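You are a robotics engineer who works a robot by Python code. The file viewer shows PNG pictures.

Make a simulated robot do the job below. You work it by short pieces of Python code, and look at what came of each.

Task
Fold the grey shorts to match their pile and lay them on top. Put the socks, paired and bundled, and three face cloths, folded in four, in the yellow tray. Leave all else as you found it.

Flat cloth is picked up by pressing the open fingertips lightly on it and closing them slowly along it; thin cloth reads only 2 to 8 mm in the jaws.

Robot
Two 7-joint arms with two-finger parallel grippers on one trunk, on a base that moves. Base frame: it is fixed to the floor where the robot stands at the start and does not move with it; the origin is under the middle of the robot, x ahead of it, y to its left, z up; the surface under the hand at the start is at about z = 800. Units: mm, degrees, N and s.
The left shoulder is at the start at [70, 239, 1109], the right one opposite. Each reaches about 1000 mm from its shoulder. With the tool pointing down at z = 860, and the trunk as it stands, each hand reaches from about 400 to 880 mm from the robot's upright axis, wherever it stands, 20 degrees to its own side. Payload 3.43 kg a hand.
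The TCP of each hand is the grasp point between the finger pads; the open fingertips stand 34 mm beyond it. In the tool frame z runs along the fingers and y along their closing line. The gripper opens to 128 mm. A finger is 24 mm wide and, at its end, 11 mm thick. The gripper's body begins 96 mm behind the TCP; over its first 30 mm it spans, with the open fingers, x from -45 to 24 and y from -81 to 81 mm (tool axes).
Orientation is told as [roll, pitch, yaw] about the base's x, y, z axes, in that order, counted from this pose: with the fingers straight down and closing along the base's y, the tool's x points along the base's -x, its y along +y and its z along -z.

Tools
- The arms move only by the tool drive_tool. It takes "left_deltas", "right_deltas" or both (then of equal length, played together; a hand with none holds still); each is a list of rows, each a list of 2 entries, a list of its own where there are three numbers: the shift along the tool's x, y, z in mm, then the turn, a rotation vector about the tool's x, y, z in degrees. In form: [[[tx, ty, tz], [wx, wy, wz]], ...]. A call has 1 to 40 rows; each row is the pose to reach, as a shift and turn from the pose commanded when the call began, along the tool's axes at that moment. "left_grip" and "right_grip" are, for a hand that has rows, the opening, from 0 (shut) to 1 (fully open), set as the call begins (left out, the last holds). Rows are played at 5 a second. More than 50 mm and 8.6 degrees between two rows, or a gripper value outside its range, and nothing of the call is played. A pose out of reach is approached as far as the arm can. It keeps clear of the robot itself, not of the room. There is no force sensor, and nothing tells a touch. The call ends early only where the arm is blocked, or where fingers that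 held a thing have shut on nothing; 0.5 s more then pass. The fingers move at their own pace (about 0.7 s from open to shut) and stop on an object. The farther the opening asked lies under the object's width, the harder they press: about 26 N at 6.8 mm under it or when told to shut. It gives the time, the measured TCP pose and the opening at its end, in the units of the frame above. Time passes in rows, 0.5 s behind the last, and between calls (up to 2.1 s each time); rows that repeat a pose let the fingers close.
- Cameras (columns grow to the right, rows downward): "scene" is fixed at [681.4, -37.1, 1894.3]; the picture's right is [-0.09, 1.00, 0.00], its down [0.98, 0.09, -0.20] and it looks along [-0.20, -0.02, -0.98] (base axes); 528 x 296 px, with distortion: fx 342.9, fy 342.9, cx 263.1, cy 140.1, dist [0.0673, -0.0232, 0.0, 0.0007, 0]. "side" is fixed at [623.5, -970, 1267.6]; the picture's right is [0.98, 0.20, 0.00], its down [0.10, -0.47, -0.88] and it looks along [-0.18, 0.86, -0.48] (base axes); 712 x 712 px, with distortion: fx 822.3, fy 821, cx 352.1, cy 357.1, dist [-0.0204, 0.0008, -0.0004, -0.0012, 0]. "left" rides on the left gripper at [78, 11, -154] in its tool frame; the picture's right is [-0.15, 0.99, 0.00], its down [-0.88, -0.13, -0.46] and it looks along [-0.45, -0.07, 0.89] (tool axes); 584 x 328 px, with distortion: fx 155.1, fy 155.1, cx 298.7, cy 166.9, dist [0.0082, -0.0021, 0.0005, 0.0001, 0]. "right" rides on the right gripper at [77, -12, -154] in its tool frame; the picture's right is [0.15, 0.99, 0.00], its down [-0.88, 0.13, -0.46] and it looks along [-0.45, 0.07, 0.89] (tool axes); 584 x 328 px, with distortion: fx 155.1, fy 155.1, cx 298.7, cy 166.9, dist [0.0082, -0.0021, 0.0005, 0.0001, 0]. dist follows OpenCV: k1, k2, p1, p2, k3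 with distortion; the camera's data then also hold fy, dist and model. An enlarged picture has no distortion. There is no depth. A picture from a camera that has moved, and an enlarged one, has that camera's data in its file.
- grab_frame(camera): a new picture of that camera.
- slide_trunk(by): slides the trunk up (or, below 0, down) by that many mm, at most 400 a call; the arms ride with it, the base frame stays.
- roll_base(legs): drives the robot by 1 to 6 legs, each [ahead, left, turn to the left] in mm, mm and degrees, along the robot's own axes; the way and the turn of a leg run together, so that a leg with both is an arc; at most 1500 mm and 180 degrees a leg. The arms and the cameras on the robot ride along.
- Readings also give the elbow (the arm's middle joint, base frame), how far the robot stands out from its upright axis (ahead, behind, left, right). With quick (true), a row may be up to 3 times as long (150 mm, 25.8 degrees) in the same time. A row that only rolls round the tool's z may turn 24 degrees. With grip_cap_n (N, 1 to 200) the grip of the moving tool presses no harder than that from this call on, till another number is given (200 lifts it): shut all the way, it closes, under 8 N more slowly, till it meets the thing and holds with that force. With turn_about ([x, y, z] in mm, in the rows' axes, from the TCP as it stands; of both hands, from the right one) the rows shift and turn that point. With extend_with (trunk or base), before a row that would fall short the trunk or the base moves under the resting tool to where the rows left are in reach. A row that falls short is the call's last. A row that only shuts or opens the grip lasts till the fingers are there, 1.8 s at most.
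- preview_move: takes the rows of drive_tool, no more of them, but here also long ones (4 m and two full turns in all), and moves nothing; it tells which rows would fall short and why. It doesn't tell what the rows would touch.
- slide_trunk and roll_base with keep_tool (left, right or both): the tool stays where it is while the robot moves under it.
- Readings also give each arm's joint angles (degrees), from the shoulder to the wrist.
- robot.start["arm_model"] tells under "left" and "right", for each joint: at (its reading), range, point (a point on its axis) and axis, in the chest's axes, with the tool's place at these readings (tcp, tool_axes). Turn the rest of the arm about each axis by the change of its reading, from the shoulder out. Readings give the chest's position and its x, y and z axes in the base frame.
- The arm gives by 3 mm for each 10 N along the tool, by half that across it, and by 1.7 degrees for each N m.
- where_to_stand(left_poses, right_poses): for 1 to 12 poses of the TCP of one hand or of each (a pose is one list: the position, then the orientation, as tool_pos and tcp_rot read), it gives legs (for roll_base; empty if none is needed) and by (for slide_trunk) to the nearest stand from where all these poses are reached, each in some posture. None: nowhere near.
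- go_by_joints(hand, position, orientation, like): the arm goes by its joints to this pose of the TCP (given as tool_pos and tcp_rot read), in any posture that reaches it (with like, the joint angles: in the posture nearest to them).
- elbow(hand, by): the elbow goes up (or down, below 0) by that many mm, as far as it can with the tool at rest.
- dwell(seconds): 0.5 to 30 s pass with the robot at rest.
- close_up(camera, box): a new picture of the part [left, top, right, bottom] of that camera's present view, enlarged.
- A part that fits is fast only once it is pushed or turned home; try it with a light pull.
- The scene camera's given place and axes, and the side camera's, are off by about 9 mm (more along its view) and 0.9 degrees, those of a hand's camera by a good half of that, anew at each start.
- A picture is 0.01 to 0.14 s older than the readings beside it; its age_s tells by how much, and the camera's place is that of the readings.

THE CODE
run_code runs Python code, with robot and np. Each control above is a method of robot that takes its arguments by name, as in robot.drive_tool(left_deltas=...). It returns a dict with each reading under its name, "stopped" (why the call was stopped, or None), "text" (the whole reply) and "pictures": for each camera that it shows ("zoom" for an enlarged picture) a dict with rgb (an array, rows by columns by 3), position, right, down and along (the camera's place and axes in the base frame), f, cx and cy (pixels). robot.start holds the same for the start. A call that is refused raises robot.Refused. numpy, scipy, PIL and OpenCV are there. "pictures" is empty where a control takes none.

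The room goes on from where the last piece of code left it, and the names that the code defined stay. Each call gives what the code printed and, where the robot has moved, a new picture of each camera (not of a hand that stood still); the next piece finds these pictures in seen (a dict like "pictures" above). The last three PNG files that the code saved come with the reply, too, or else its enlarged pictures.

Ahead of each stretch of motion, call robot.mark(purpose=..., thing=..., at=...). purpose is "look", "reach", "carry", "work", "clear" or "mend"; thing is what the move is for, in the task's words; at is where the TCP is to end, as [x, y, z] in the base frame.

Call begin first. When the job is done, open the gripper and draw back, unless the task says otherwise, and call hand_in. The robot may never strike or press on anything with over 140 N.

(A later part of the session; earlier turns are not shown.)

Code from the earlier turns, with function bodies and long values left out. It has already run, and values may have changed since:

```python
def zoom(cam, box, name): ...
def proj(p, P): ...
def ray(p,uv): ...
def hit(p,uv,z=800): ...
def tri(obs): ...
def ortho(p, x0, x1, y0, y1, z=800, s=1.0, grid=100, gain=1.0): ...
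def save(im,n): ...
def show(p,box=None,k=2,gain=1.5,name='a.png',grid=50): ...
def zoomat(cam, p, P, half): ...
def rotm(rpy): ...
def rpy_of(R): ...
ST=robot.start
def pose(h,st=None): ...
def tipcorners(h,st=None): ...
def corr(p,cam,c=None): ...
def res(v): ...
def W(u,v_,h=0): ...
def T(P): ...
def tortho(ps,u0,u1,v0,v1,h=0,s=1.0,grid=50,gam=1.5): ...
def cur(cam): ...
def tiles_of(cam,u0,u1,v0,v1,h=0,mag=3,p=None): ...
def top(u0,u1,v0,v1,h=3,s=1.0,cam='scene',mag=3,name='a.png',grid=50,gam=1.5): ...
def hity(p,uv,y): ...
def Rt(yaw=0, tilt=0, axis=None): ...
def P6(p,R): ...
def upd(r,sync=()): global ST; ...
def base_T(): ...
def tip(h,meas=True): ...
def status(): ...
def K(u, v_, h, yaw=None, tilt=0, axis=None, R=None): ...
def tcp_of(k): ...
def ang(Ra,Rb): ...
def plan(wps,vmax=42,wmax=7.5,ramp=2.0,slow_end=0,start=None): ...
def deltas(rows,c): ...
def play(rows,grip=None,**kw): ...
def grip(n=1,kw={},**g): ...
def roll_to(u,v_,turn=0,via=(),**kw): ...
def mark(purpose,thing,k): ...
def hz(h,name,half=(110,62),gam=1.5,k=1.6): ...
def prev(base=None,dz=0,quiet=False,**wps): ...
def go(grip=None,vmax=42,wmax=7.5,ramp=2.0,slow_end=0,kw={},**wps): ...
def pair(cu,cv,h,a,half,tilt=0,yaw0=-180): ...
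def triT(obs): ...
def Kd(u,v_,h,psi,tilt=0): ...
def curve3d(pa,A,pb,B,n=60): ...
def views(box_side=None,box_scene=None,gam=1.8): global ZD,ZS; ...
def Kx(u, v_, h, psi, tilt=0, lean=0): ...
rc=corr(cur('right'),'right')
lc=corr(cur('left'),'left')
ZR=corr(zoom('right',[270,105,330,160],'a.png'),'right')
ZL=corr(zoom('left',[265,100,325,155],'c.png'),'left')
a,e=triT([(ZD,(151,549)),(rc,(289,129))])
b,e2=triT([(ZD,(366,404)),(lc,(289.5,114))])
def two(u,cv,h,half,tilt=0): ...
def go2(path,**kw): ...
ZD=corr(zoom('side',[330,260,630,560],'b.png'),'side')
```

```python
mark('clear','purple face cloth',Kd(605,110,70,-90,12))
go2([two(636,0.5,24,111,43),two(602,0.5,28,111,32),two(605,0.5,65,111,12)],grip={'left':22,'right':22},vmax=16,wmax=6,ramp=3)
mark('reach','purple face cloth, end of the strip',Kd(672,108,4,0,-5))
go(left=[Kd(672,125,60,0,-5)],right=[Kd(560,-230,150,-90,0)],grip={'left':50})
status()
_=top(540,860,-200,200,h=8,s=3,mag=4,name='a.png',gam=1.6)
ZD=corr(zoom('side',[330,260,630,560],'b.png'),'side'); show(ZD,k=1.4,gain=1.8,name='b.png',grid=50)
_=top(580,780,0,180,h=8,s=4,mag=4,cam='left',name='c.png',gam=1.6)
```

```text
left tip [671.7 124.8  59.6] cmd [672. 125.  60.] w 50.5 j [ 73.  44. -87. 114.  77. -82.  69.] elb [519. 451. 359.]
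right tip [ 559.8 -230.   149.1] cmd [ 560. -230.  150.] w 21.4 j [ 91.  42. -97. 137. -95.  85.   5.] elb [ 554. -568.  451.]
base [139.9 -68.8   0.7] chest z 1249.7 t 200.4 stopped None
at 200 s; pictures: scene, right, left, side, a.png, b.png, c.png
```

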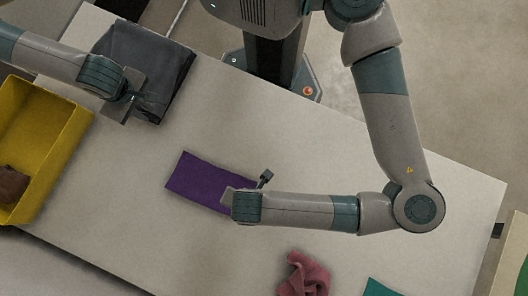

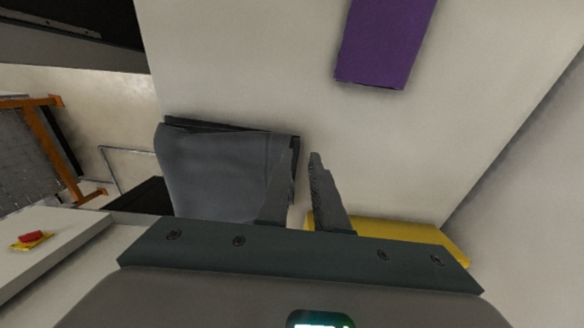

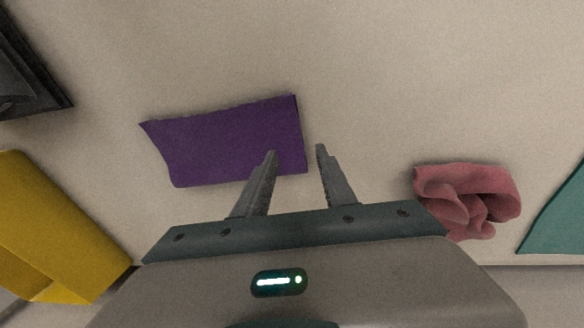

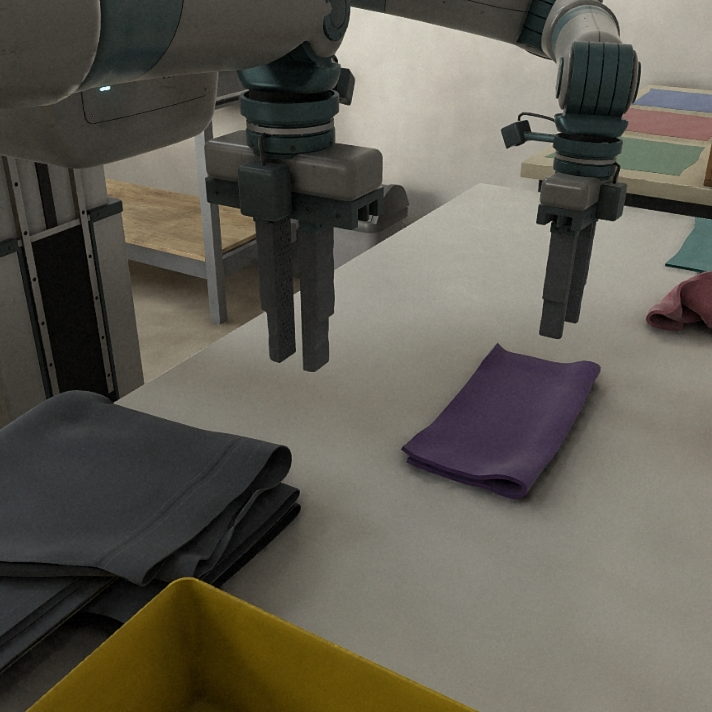

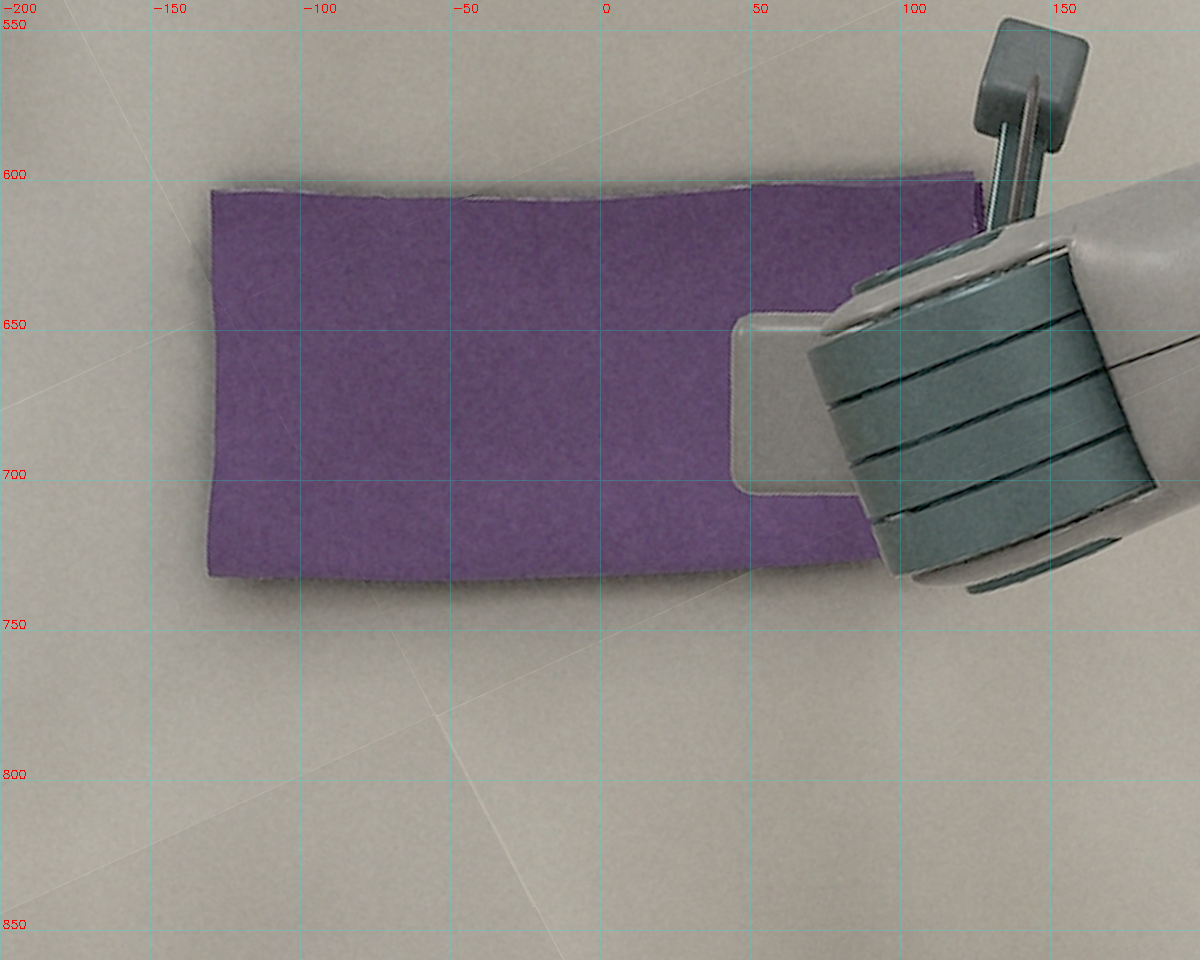

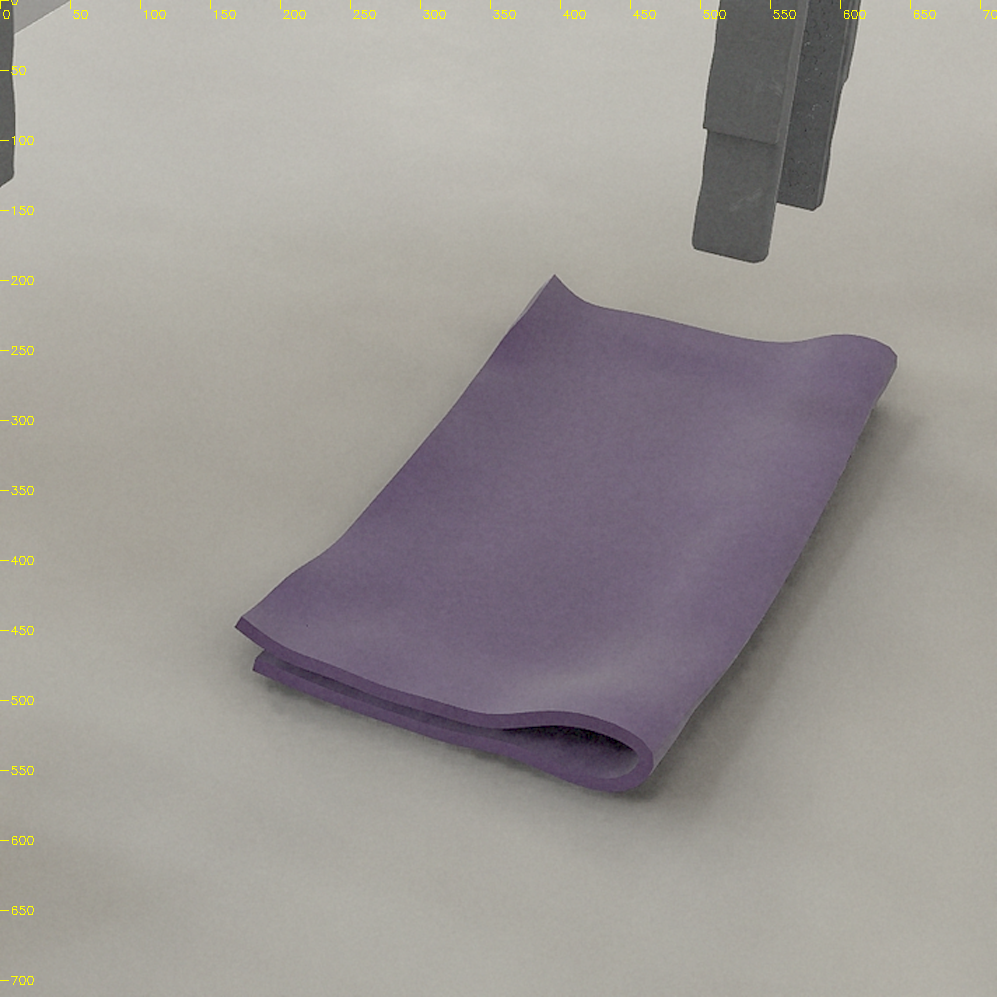

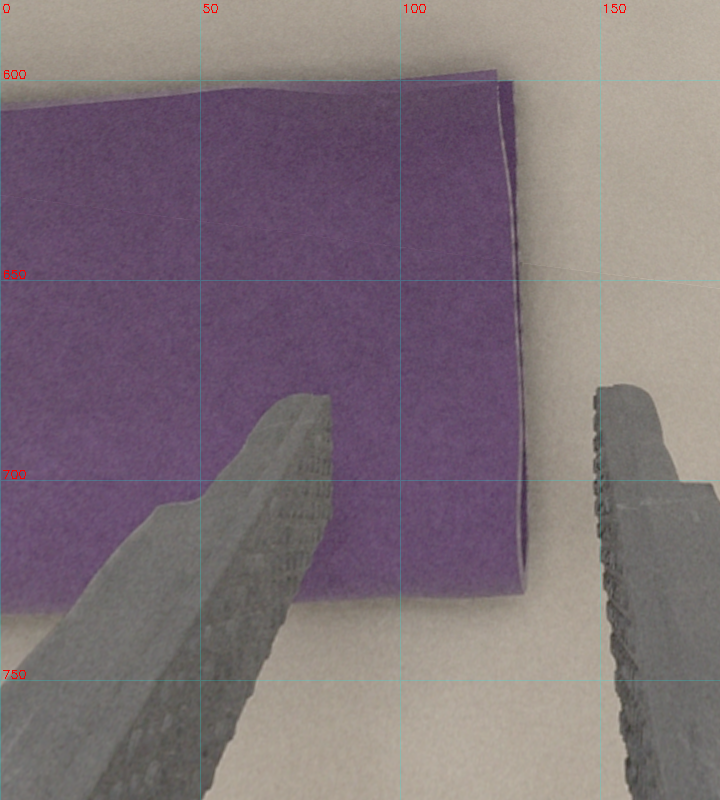

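```python
k=Kd(658,110,3,1,-7)
go(left=[Kd(659,110,25,1,-7),k],vmax=22,slow_end=3)
mark('work','purple face cloth, fold in four',Kd(664,-75,27,0,45))
grip(5,left=0,kw={'grip_cap_n':22})
status()
if ST['left_gripper_width']>3:
    go(left=[Kd(659,100,40,1,0),Kd(660,40,98,1,15)],vmax=22,wmax=6)
status()
_=top(540,860,-200,200,h=8,s=3,mag=4,name='a.png',gam=1.6)
ZD=corr(zoom('side',[330,260,630,560],'b.png'),'side'); show(ZD,k=1.4,gain=1.8,name='b.png',grid=50)
save(hz('left',None,(130,73),gam=2),'c.png')
```

```text
left tip [658.6 107.7   7.1] cmd [658. 110.   3.] w 13.3 j [ 67.  43. -88. 113.  71. -77.  71.] elb [511. 447. 325.]
right tip [ 559.6 -230.6  149.1] cmd [ 560. -230.  150.] w 21.4 j [ 90.  42. -97. 137. -95.  85.   5.] elb [ 554. -568.  451.]
base [139.9 -68.8   0.7] chest z 1249.7 t 204.4 stopped None
left tip [660.   40.   97.2] cmd [660.  40.  98.] w 8.4 j [ 83.  22. -96. 109.  80. -99.  89.] elb [611. 305. 399.]
right tip [ 559.8 -230.4  149.4] cmd [ 560. -230.  150.] w 21.4 j [ 90.  42. -97. 137. -95.  85.   6.] elb [ 555. -566.  452.]
base [139.9 -68.8   0.7] chest z 1250.7 t 207.2 stopped None
at 207 s; pictures: scene, left, side, a.png, b.png, c.png
```

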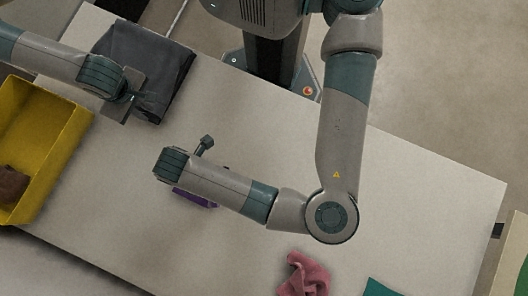

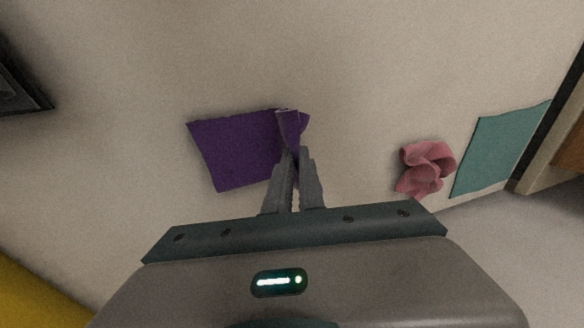

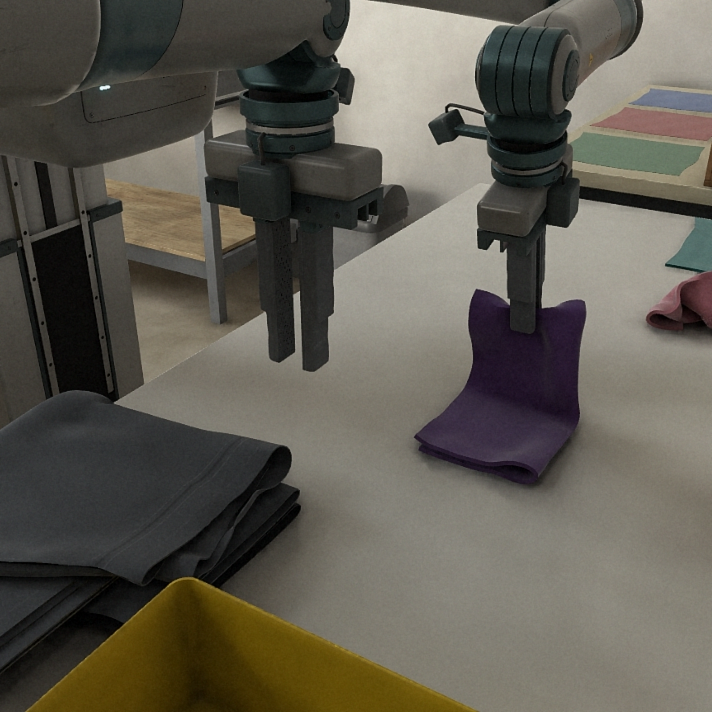

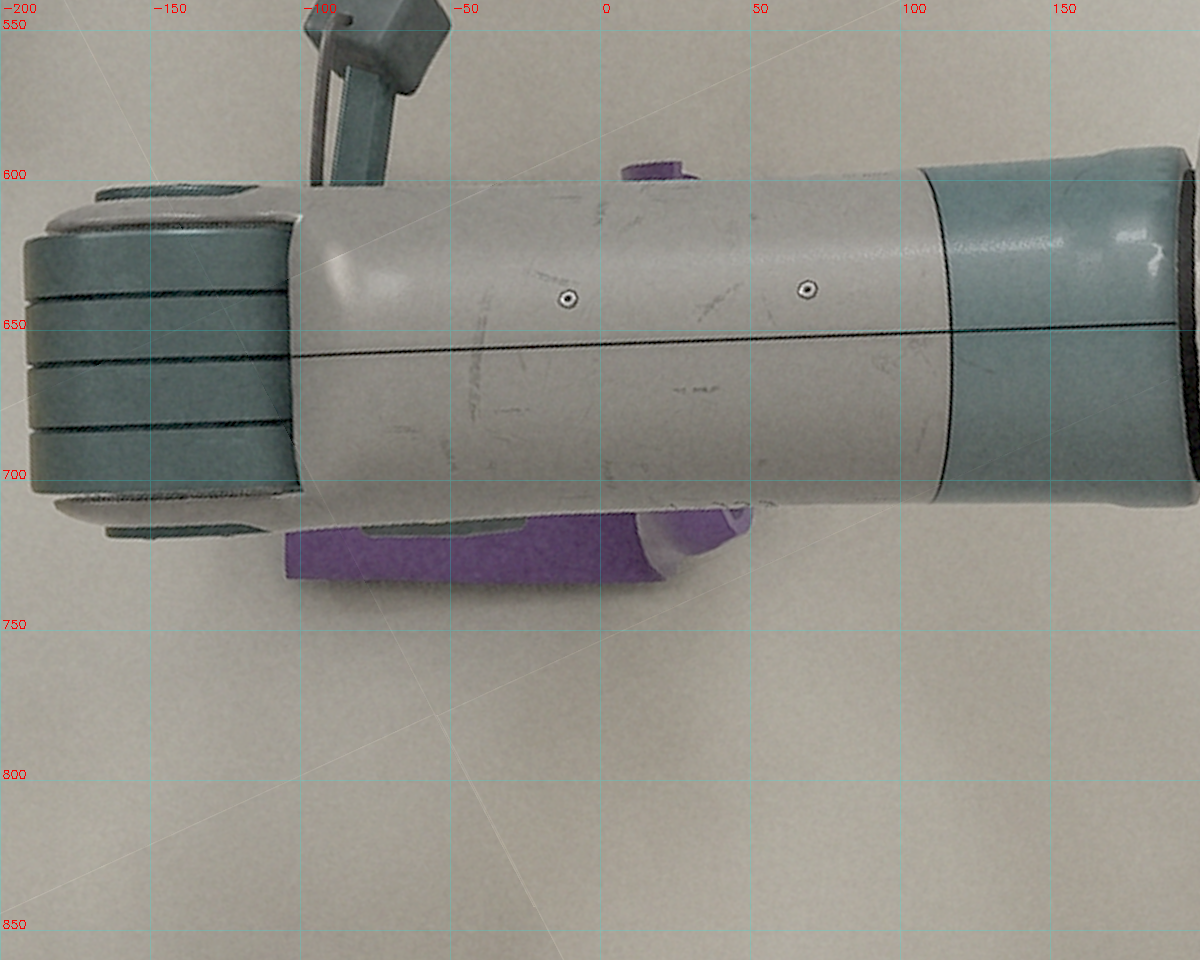

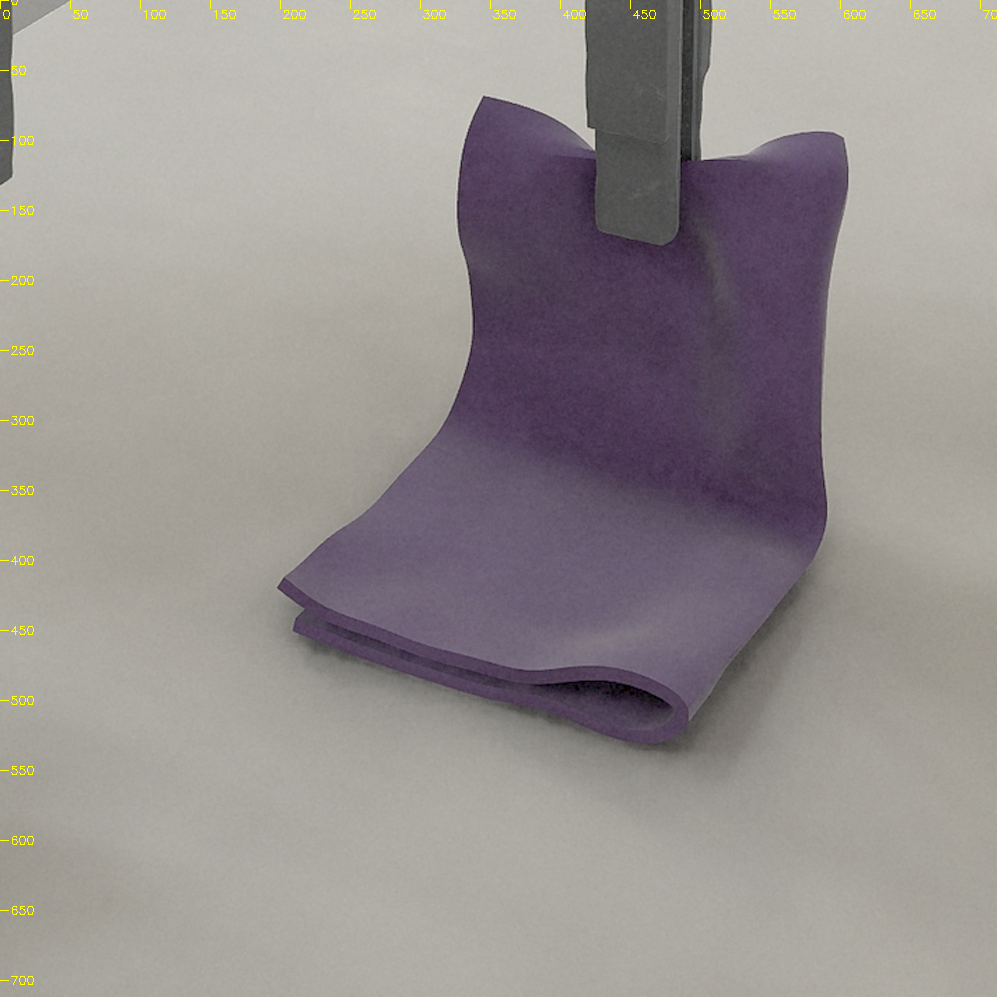

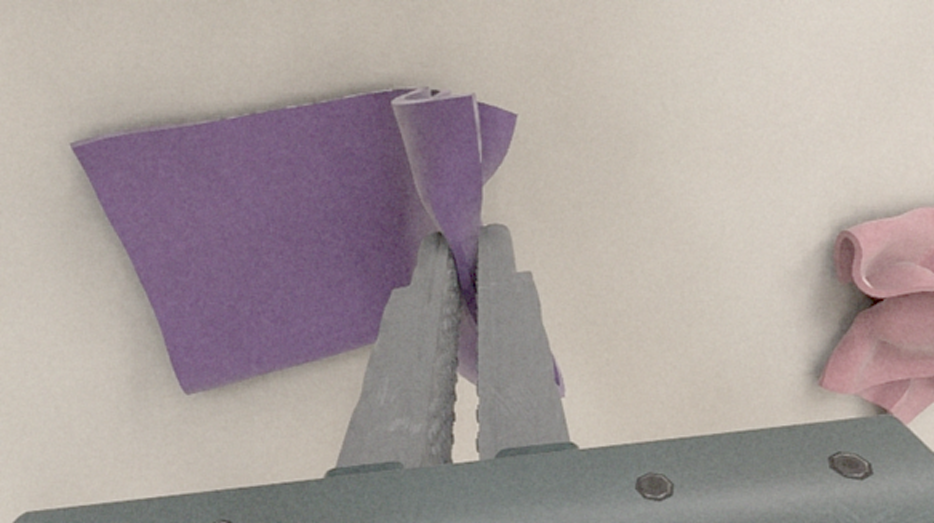

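```python
go(left=[Kd(661,5,100,1,22),Kd(662,-42,66,0,36),Kd(662,-62,27,0,45)],right=[Kd(580,-330,180,-105),Kd(600,-420,200,-120),Kd(610,-445,205,-135)],vmax=26,wmax=6,slow_end=3)
status()
ZD=corr(zoom('side',[330,260,630,560],'b.png'),'side'); show(ZD,k=1.4,gain=1.8,name='b.png',grid=50)
save(hz('left',None,(130,73),gam=2),'c.png')
```

```text
left tip [662.1 -62.4  26.4] cmd [662. -62.  27.] w 7.9 j [  82.  -14. -119.   72.   88. -107.   88.] elb [609.  44. 379.]
right tip [ 609.2 -445.   204. ] cmd [ 610. -445.  205.] w 21.4 j [ 97.  71. -93. 126. -87.  91.  10.] elb [ 385. -700.  469.]
base [139.9 -68.8   0.7] chest z 1248.6 t 211.2 stopped None
at 211 s; pictures: scene, right, left, side, b.png, c.png
```

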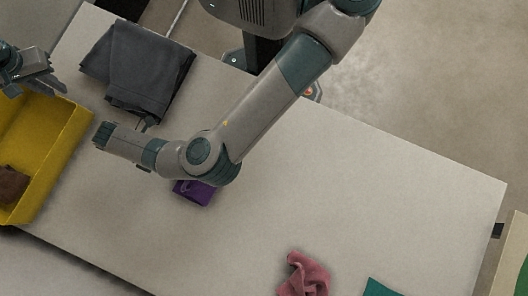

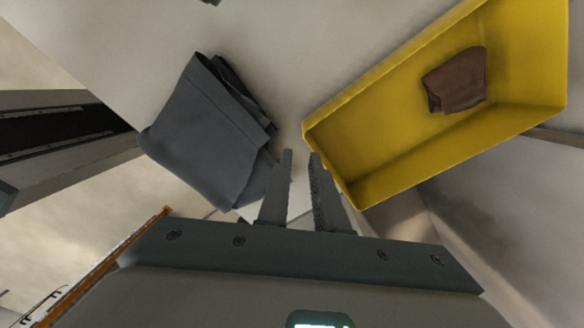

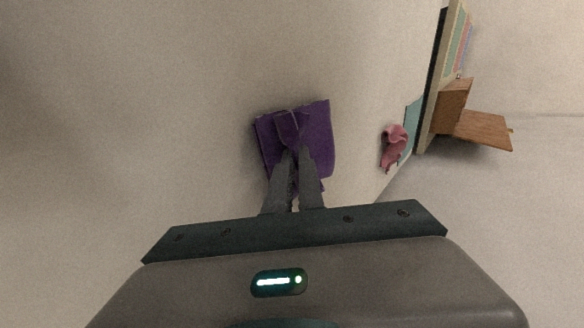

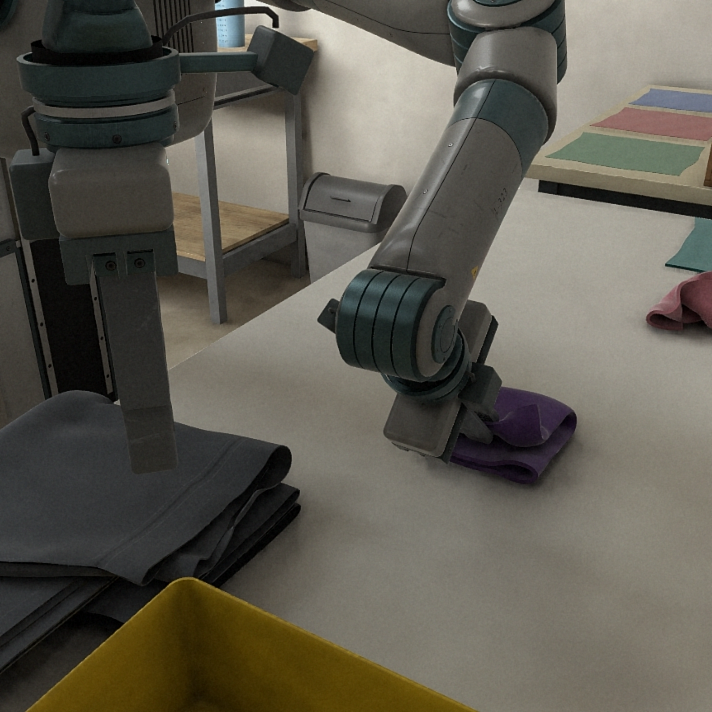

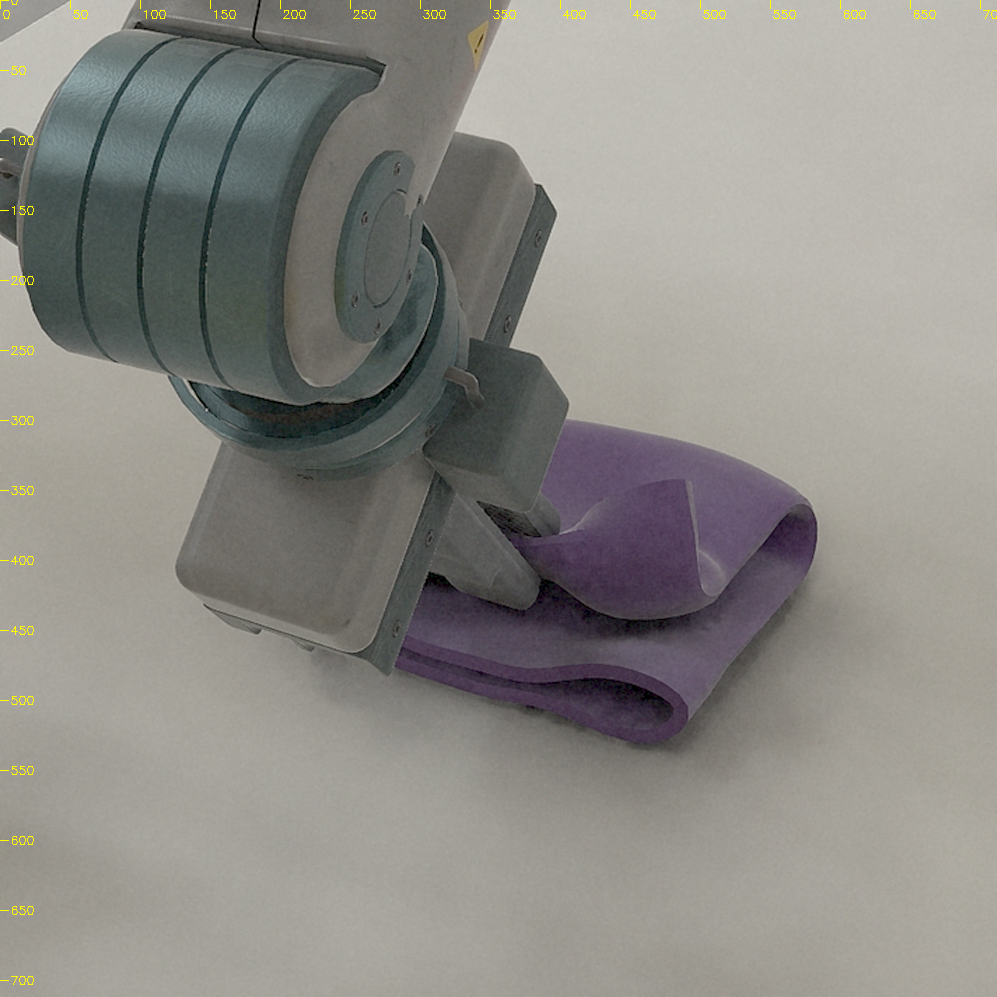

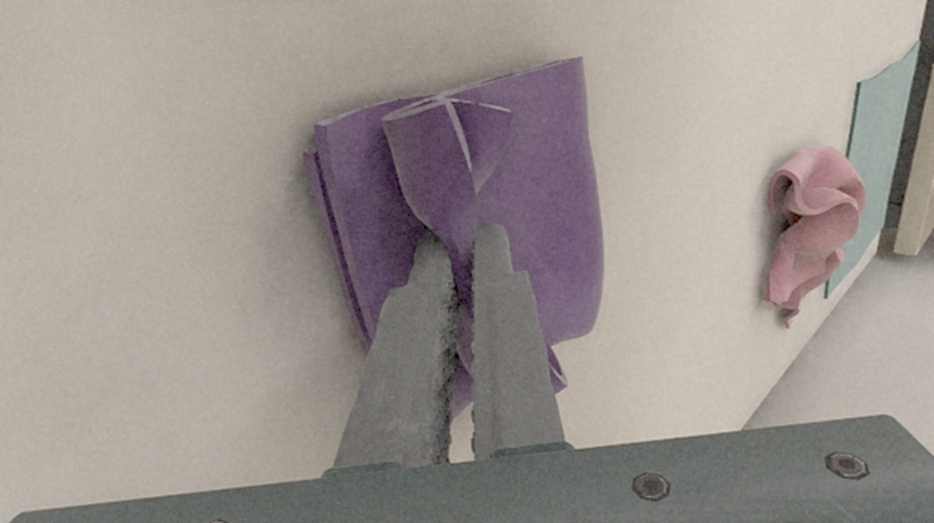

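```python
mark('clear','purple face cloth',Kd(662,-110,75,0,15))
go(left=[Kd(662,-67,30,0,43),Kd(662,-104,31,0,33),Kd(662,-108,75,0,14)],grip={'left':26},vmax=16,wmax=6,ramp=3)
mark('reach','purple face cloth, folded edge',Kd(664,0,5,-180,7))
go(left=[Kd(665,100,130,-25),Kd(690,300,160,-60)],right=[Kd(635,-250,150,-160),Kd(664,-5,80,-180,7)],grip={'right':60})
status()
_=top(560,780,-160,80,h=15,s=4,mag=4,cam='right',name='a.png',gam=1.6)
ZD=corr(zoom('side',[380,300,630,550],'b.png'),'side'); show(ZD,k=1.4,gain=1.8,name='b.png',grid=50)
```

```text
left tip [689.9 299.5 160.1] cmd [690. 300. 160.] w 25.9 j [  96.   60. -102.  111.   91.  -83.  -10.] elb [442. 530. 473.]
right tip [664.2  -5.6  80.1] cmd [664.  -5.  80.] w 60.4 j [ 85.   5. -99.  96. -96.  88.  92.] elb [ 640. -308.  407.]
base [139.9 -68.8   0.7] chest z 1249.9 t 218.6 stopped None
at 219 s; pictures: scene, right, left, side, a.png, b.png
```

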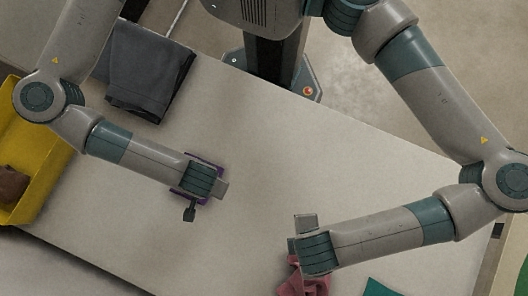

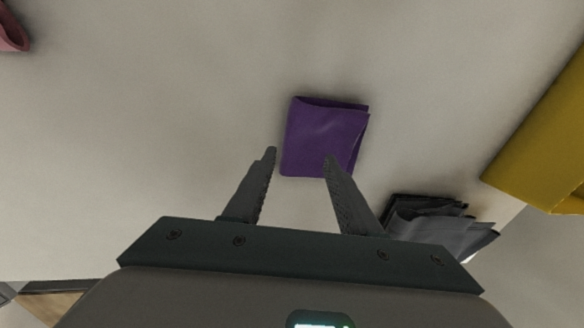

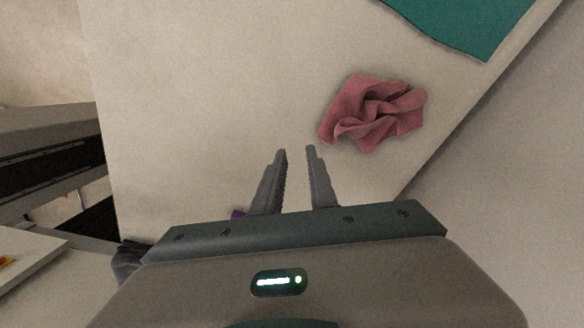

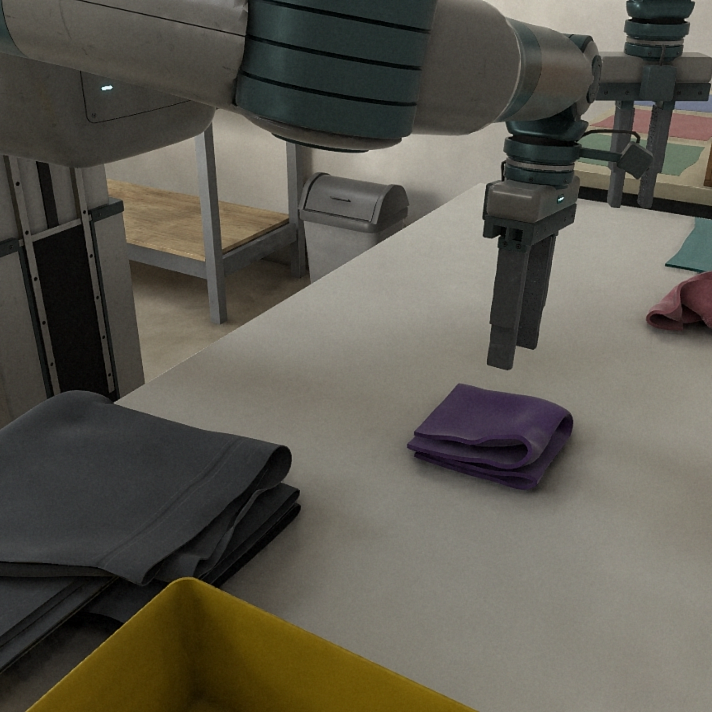

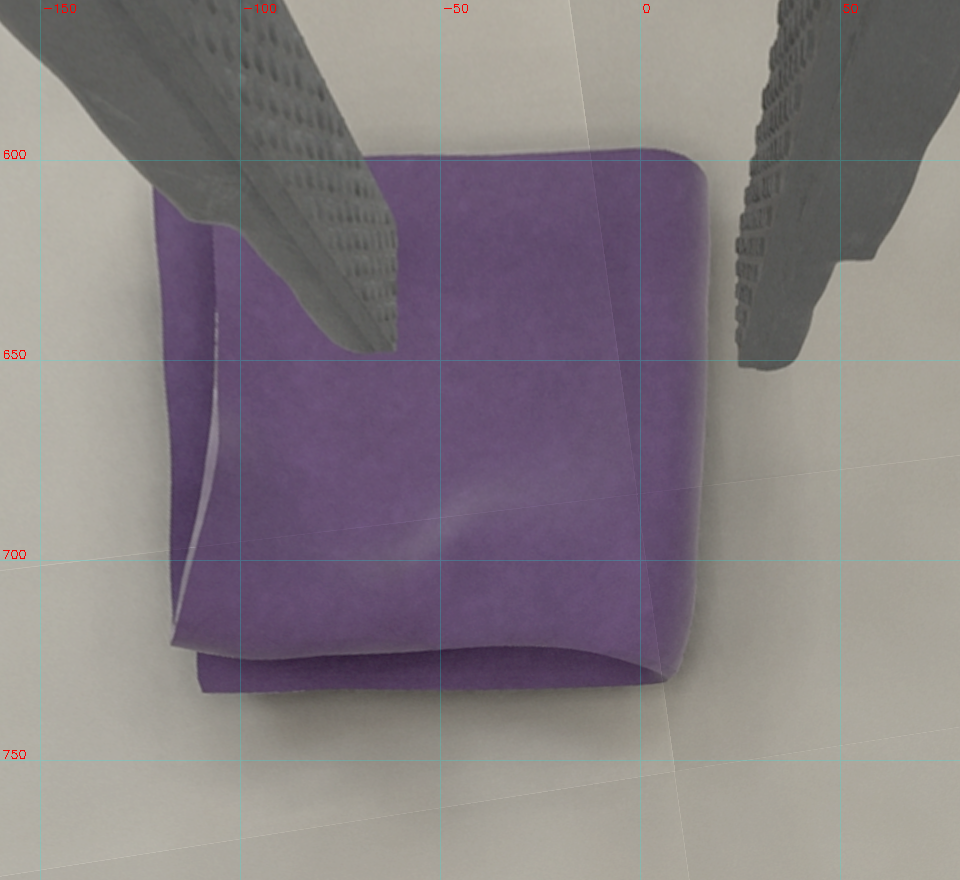

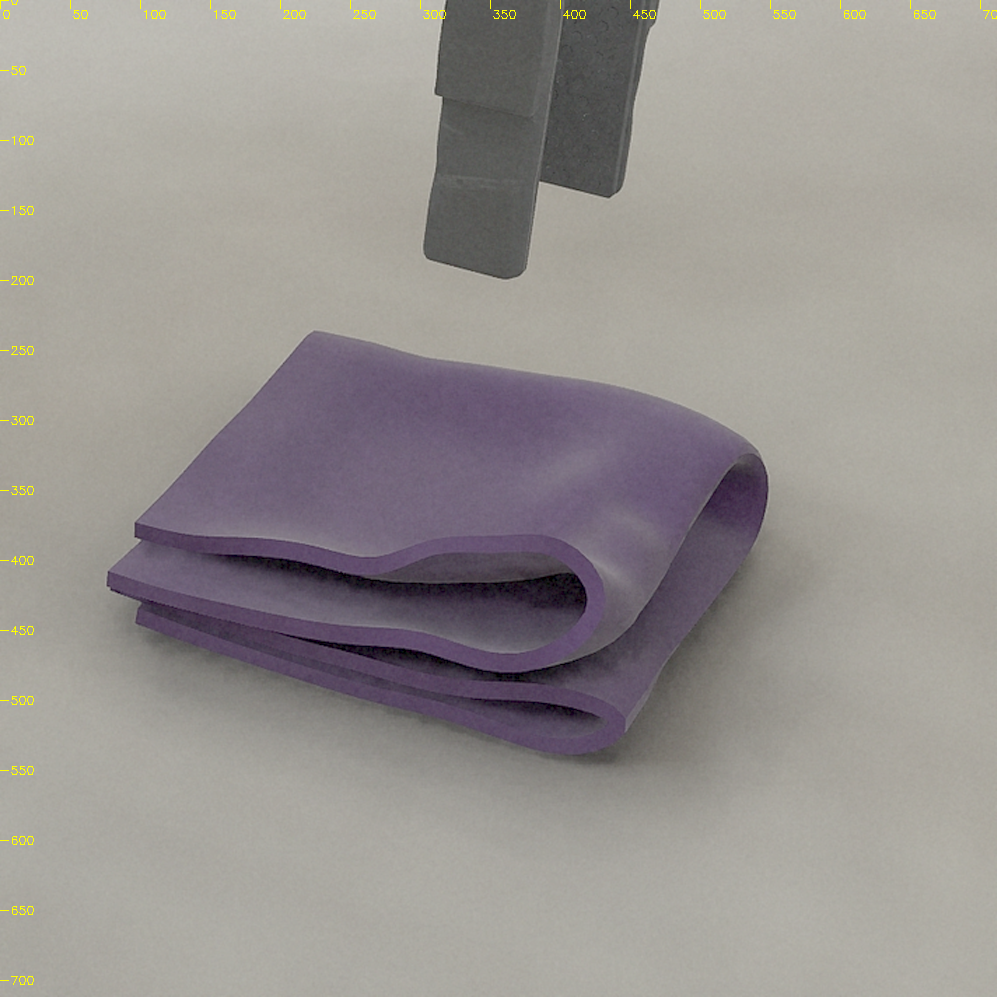

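```python
k=Kd(664,-7,6,-180,10)
go(right=[Kd(664,-6,45,-180,10),k],grip={'right':57},vmax=22,slow_end=3)
mark('work','purple face cloth, pinch folded edge',k)
grip(6,right=0,kw={'grip_cap_n':22})
status()
if ST['right_gripper_width']>5:
    mark('carry','purple face cloth',Kd(700,-535,25,-180,22))
    go(right=[Kd(664,-15,50,-180,10),Kd(668,-70,150,-180,10),Kd(680,-200,215,-180,8)],vmax=30,ramp=3)
status()
ZD=corr(zoom('side',[300,200,630,550],'b.png'),'side'); show(ZD,k=1.4,gain=1.8,name='b.png',grid=50)
save(hz('right',None,(130,73),gam=2),'c.png')
```

```text
left tip [689.3 299.6 160.3] cmd [690. 300. 160.] w 25.9 j [  96.   60. -102.  110.   91.  -83.  -10.] elb [444. 530. 473.]
right tip [664.7  -5.7  11.6] cmd [664.  -7.   6.] w 16.1 j [  80.    2. -104.   90. -101.   86.   91.] elb [ 633. -285.  367.]
base [139.9 -68.8   0.7] chest z 1250.0 t 223.1 stopped None
left tip [689.9 299.5 160.1] cmd [690. 300. 160.] w 25.9 j [  98.   60. -103.  110.   91.  -83.  -11.] elb [442. 530. 474.]
right tip [ 680.1 -200.6  214.5] cmd [ 680. -200.  215.] w 10.2 j [ 97.  31. -93. 112. -86.  96.  82.] elb [ 598. -492.  492.]
base [139.9 -68.8   0.7] chest z 1247.0 t 226.4 stopped None
at 227 s; pictures: scene, right, side, b.png, c.png
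```

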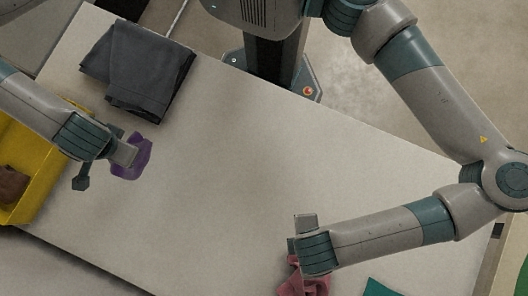

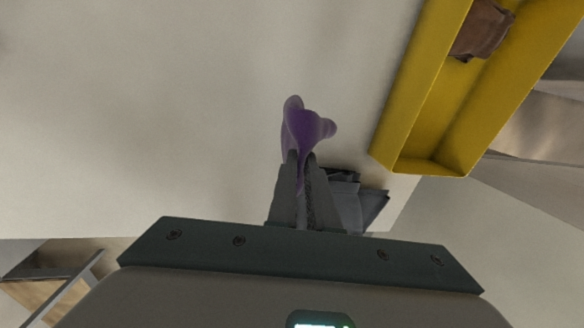

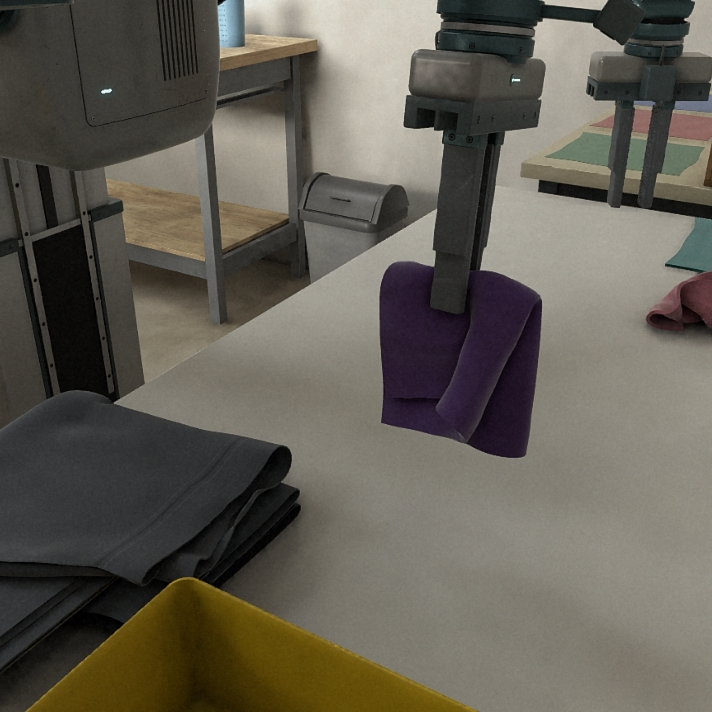

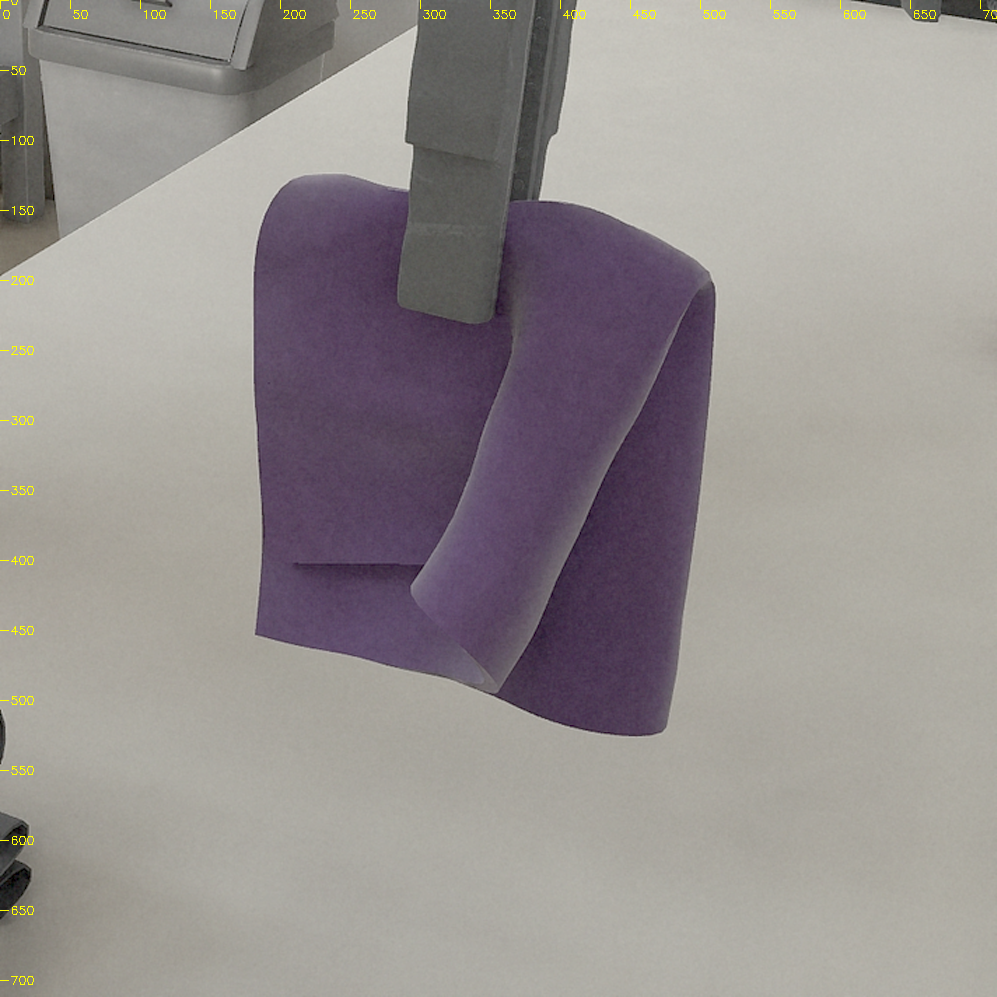

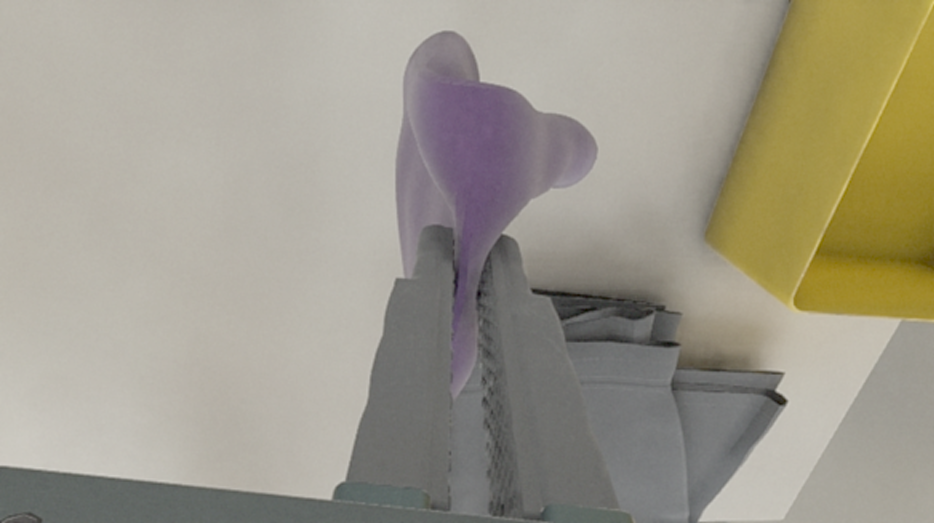

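```python
go(right=[Kd(695,-450,250,-180,5),Kd(700,-595,235,-180,0),Kd(700,-610,170,-180,0),Kd(700,-606,122,-180,2),Kd(700,-555,68,-180,14),Kd(700,-517,25,-180,22)],vmax=30,ramp=3,slow_end=5)
status()
_=top(600,860,-680,-420,h=15,s=3.5,mag=3,cam='right',name='a.png',gam=1.6)
ZS=corr(zoom('scene',[0,65,110,170],'b.png'),'scene'); show(ZS,k=2.5,gain=1.8,name='b.png',grid=0)
```

```text
left tip [689.6 298.8 160.5] cmd [690. 300. 160.] w 25.9 j [  97.   60. -103.  110.   91.  -83.  -11.] elb [443. 529. 475.]
right tip [ 699.9 -518.5   25.8] cmd [ 700. -517.   25.] w 10.2 j [  81.   56. -105.  104. -115.   87.   54.] elb [ 476. -643.  402.]
base [139.9 -68.8   0.7] chest z 1248.8 t 233.8 stopped None
at 234 s; pictures: scene, right, side, a.png, b.png
```

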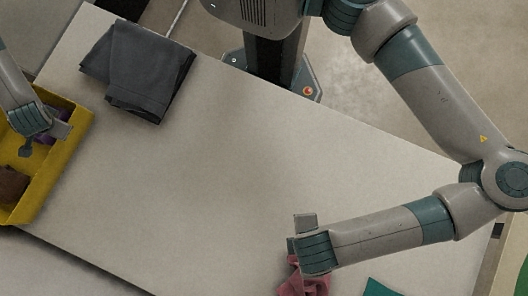

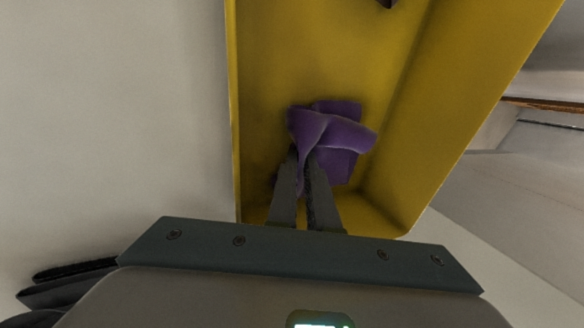

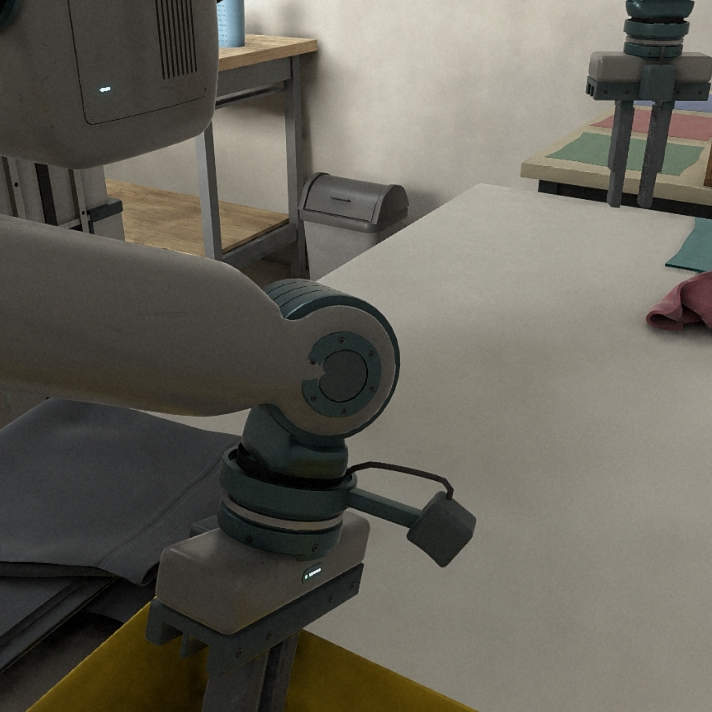

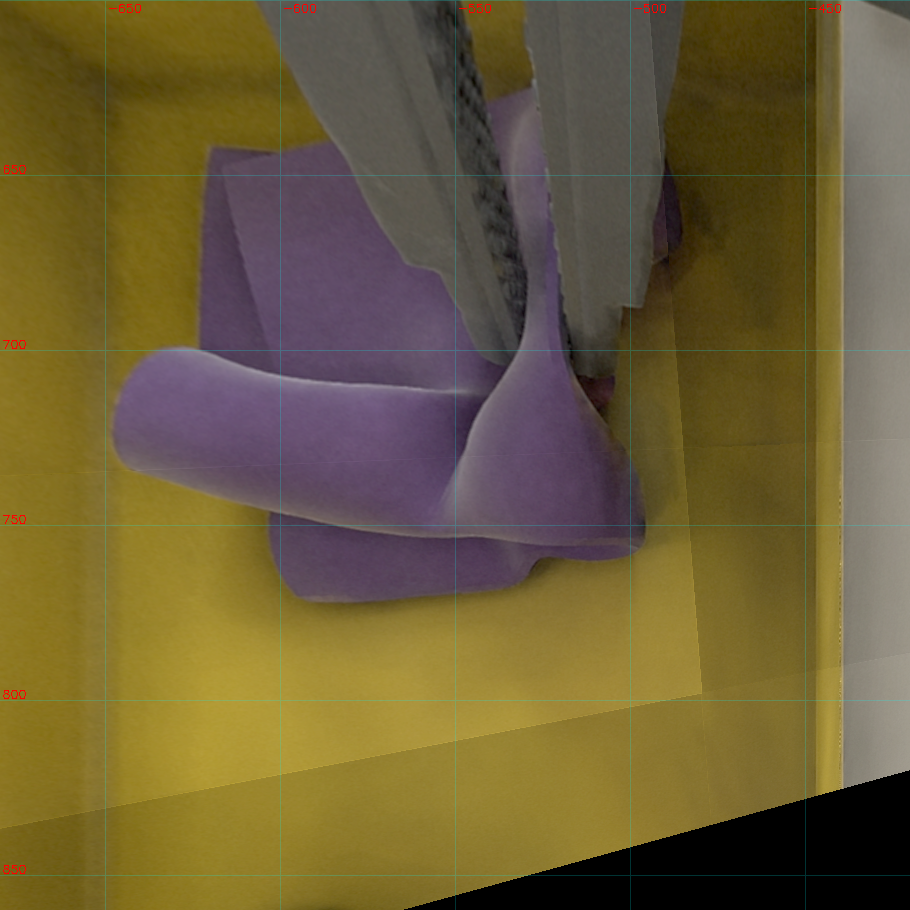

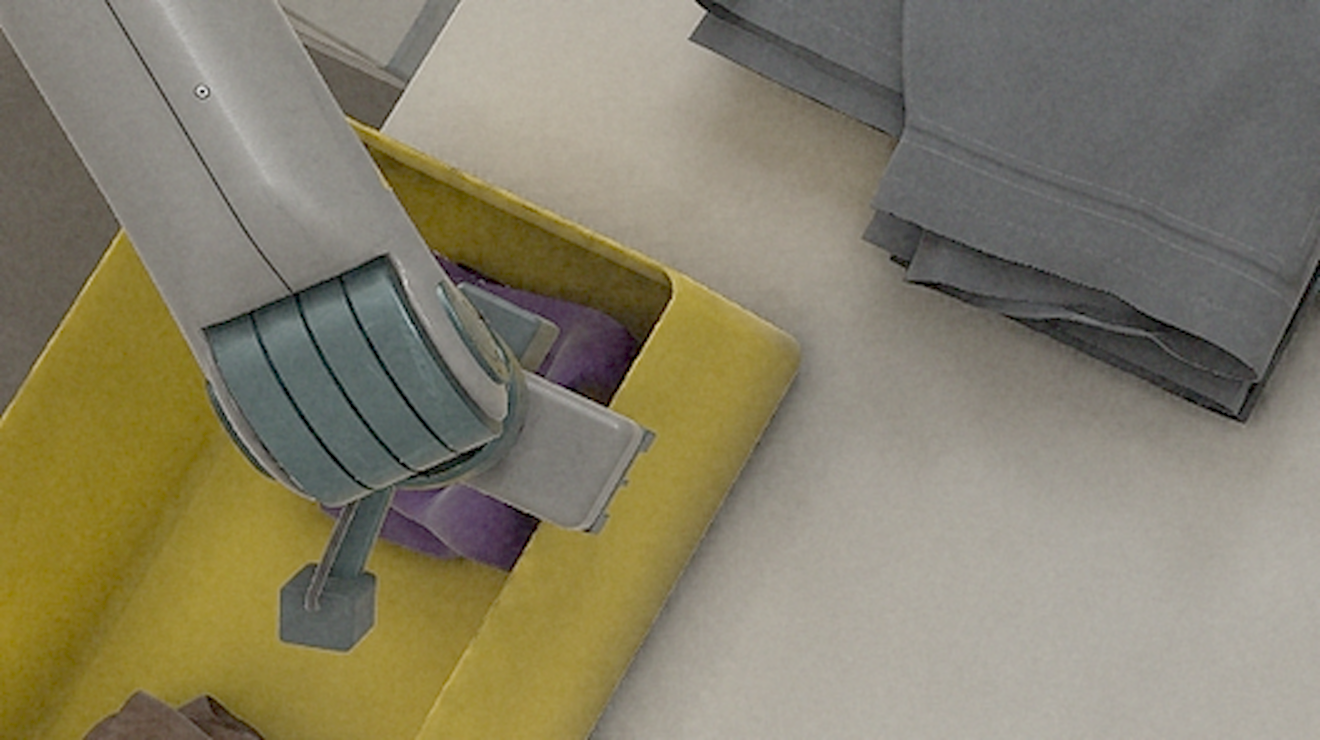

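```python
mark('clear','purple face cloth',Kd(700,-530,130,-180,0))
go(right=[Kd(700,-514,33,-180,18),Kd(700,-504,52,-180,8),Kd(700,-508,90,-180,0),Kd(690,-530,135,-180,0)],grip={'right':34},vmax=16,ramp=3)
status()
_=top(600,860,-680,-420,h=15,s=3.5,mag=3,cam='right',name='a.png',gam=1.6)
ZS=corr(zoom('scene',[0,65,110,170],'b.png'),'scene'); show(ZS,k=2.5,gain=1.8,name='b.png',grid=0)
```

```text
left tip [689.8 298.3 160.5] cmd [690. 300. 160.] w 25.9 j [  97.   60. -103.  110.   91.  -83.  -11.] elb [443. 529. 476.]
right tip [ 689.6 -530.5  133.4] cmd [ 690. -530.  135.] w 34.2 j [ 88.  70. -95. 104. -92.  83.  35.] elb [ 393. -696.  445.]
base [139.9 -68.8   0.7] chest z 1250.0 t 237.0 stopped None
at 237 s; pictures: scene, right, side, a.png, b.png
```

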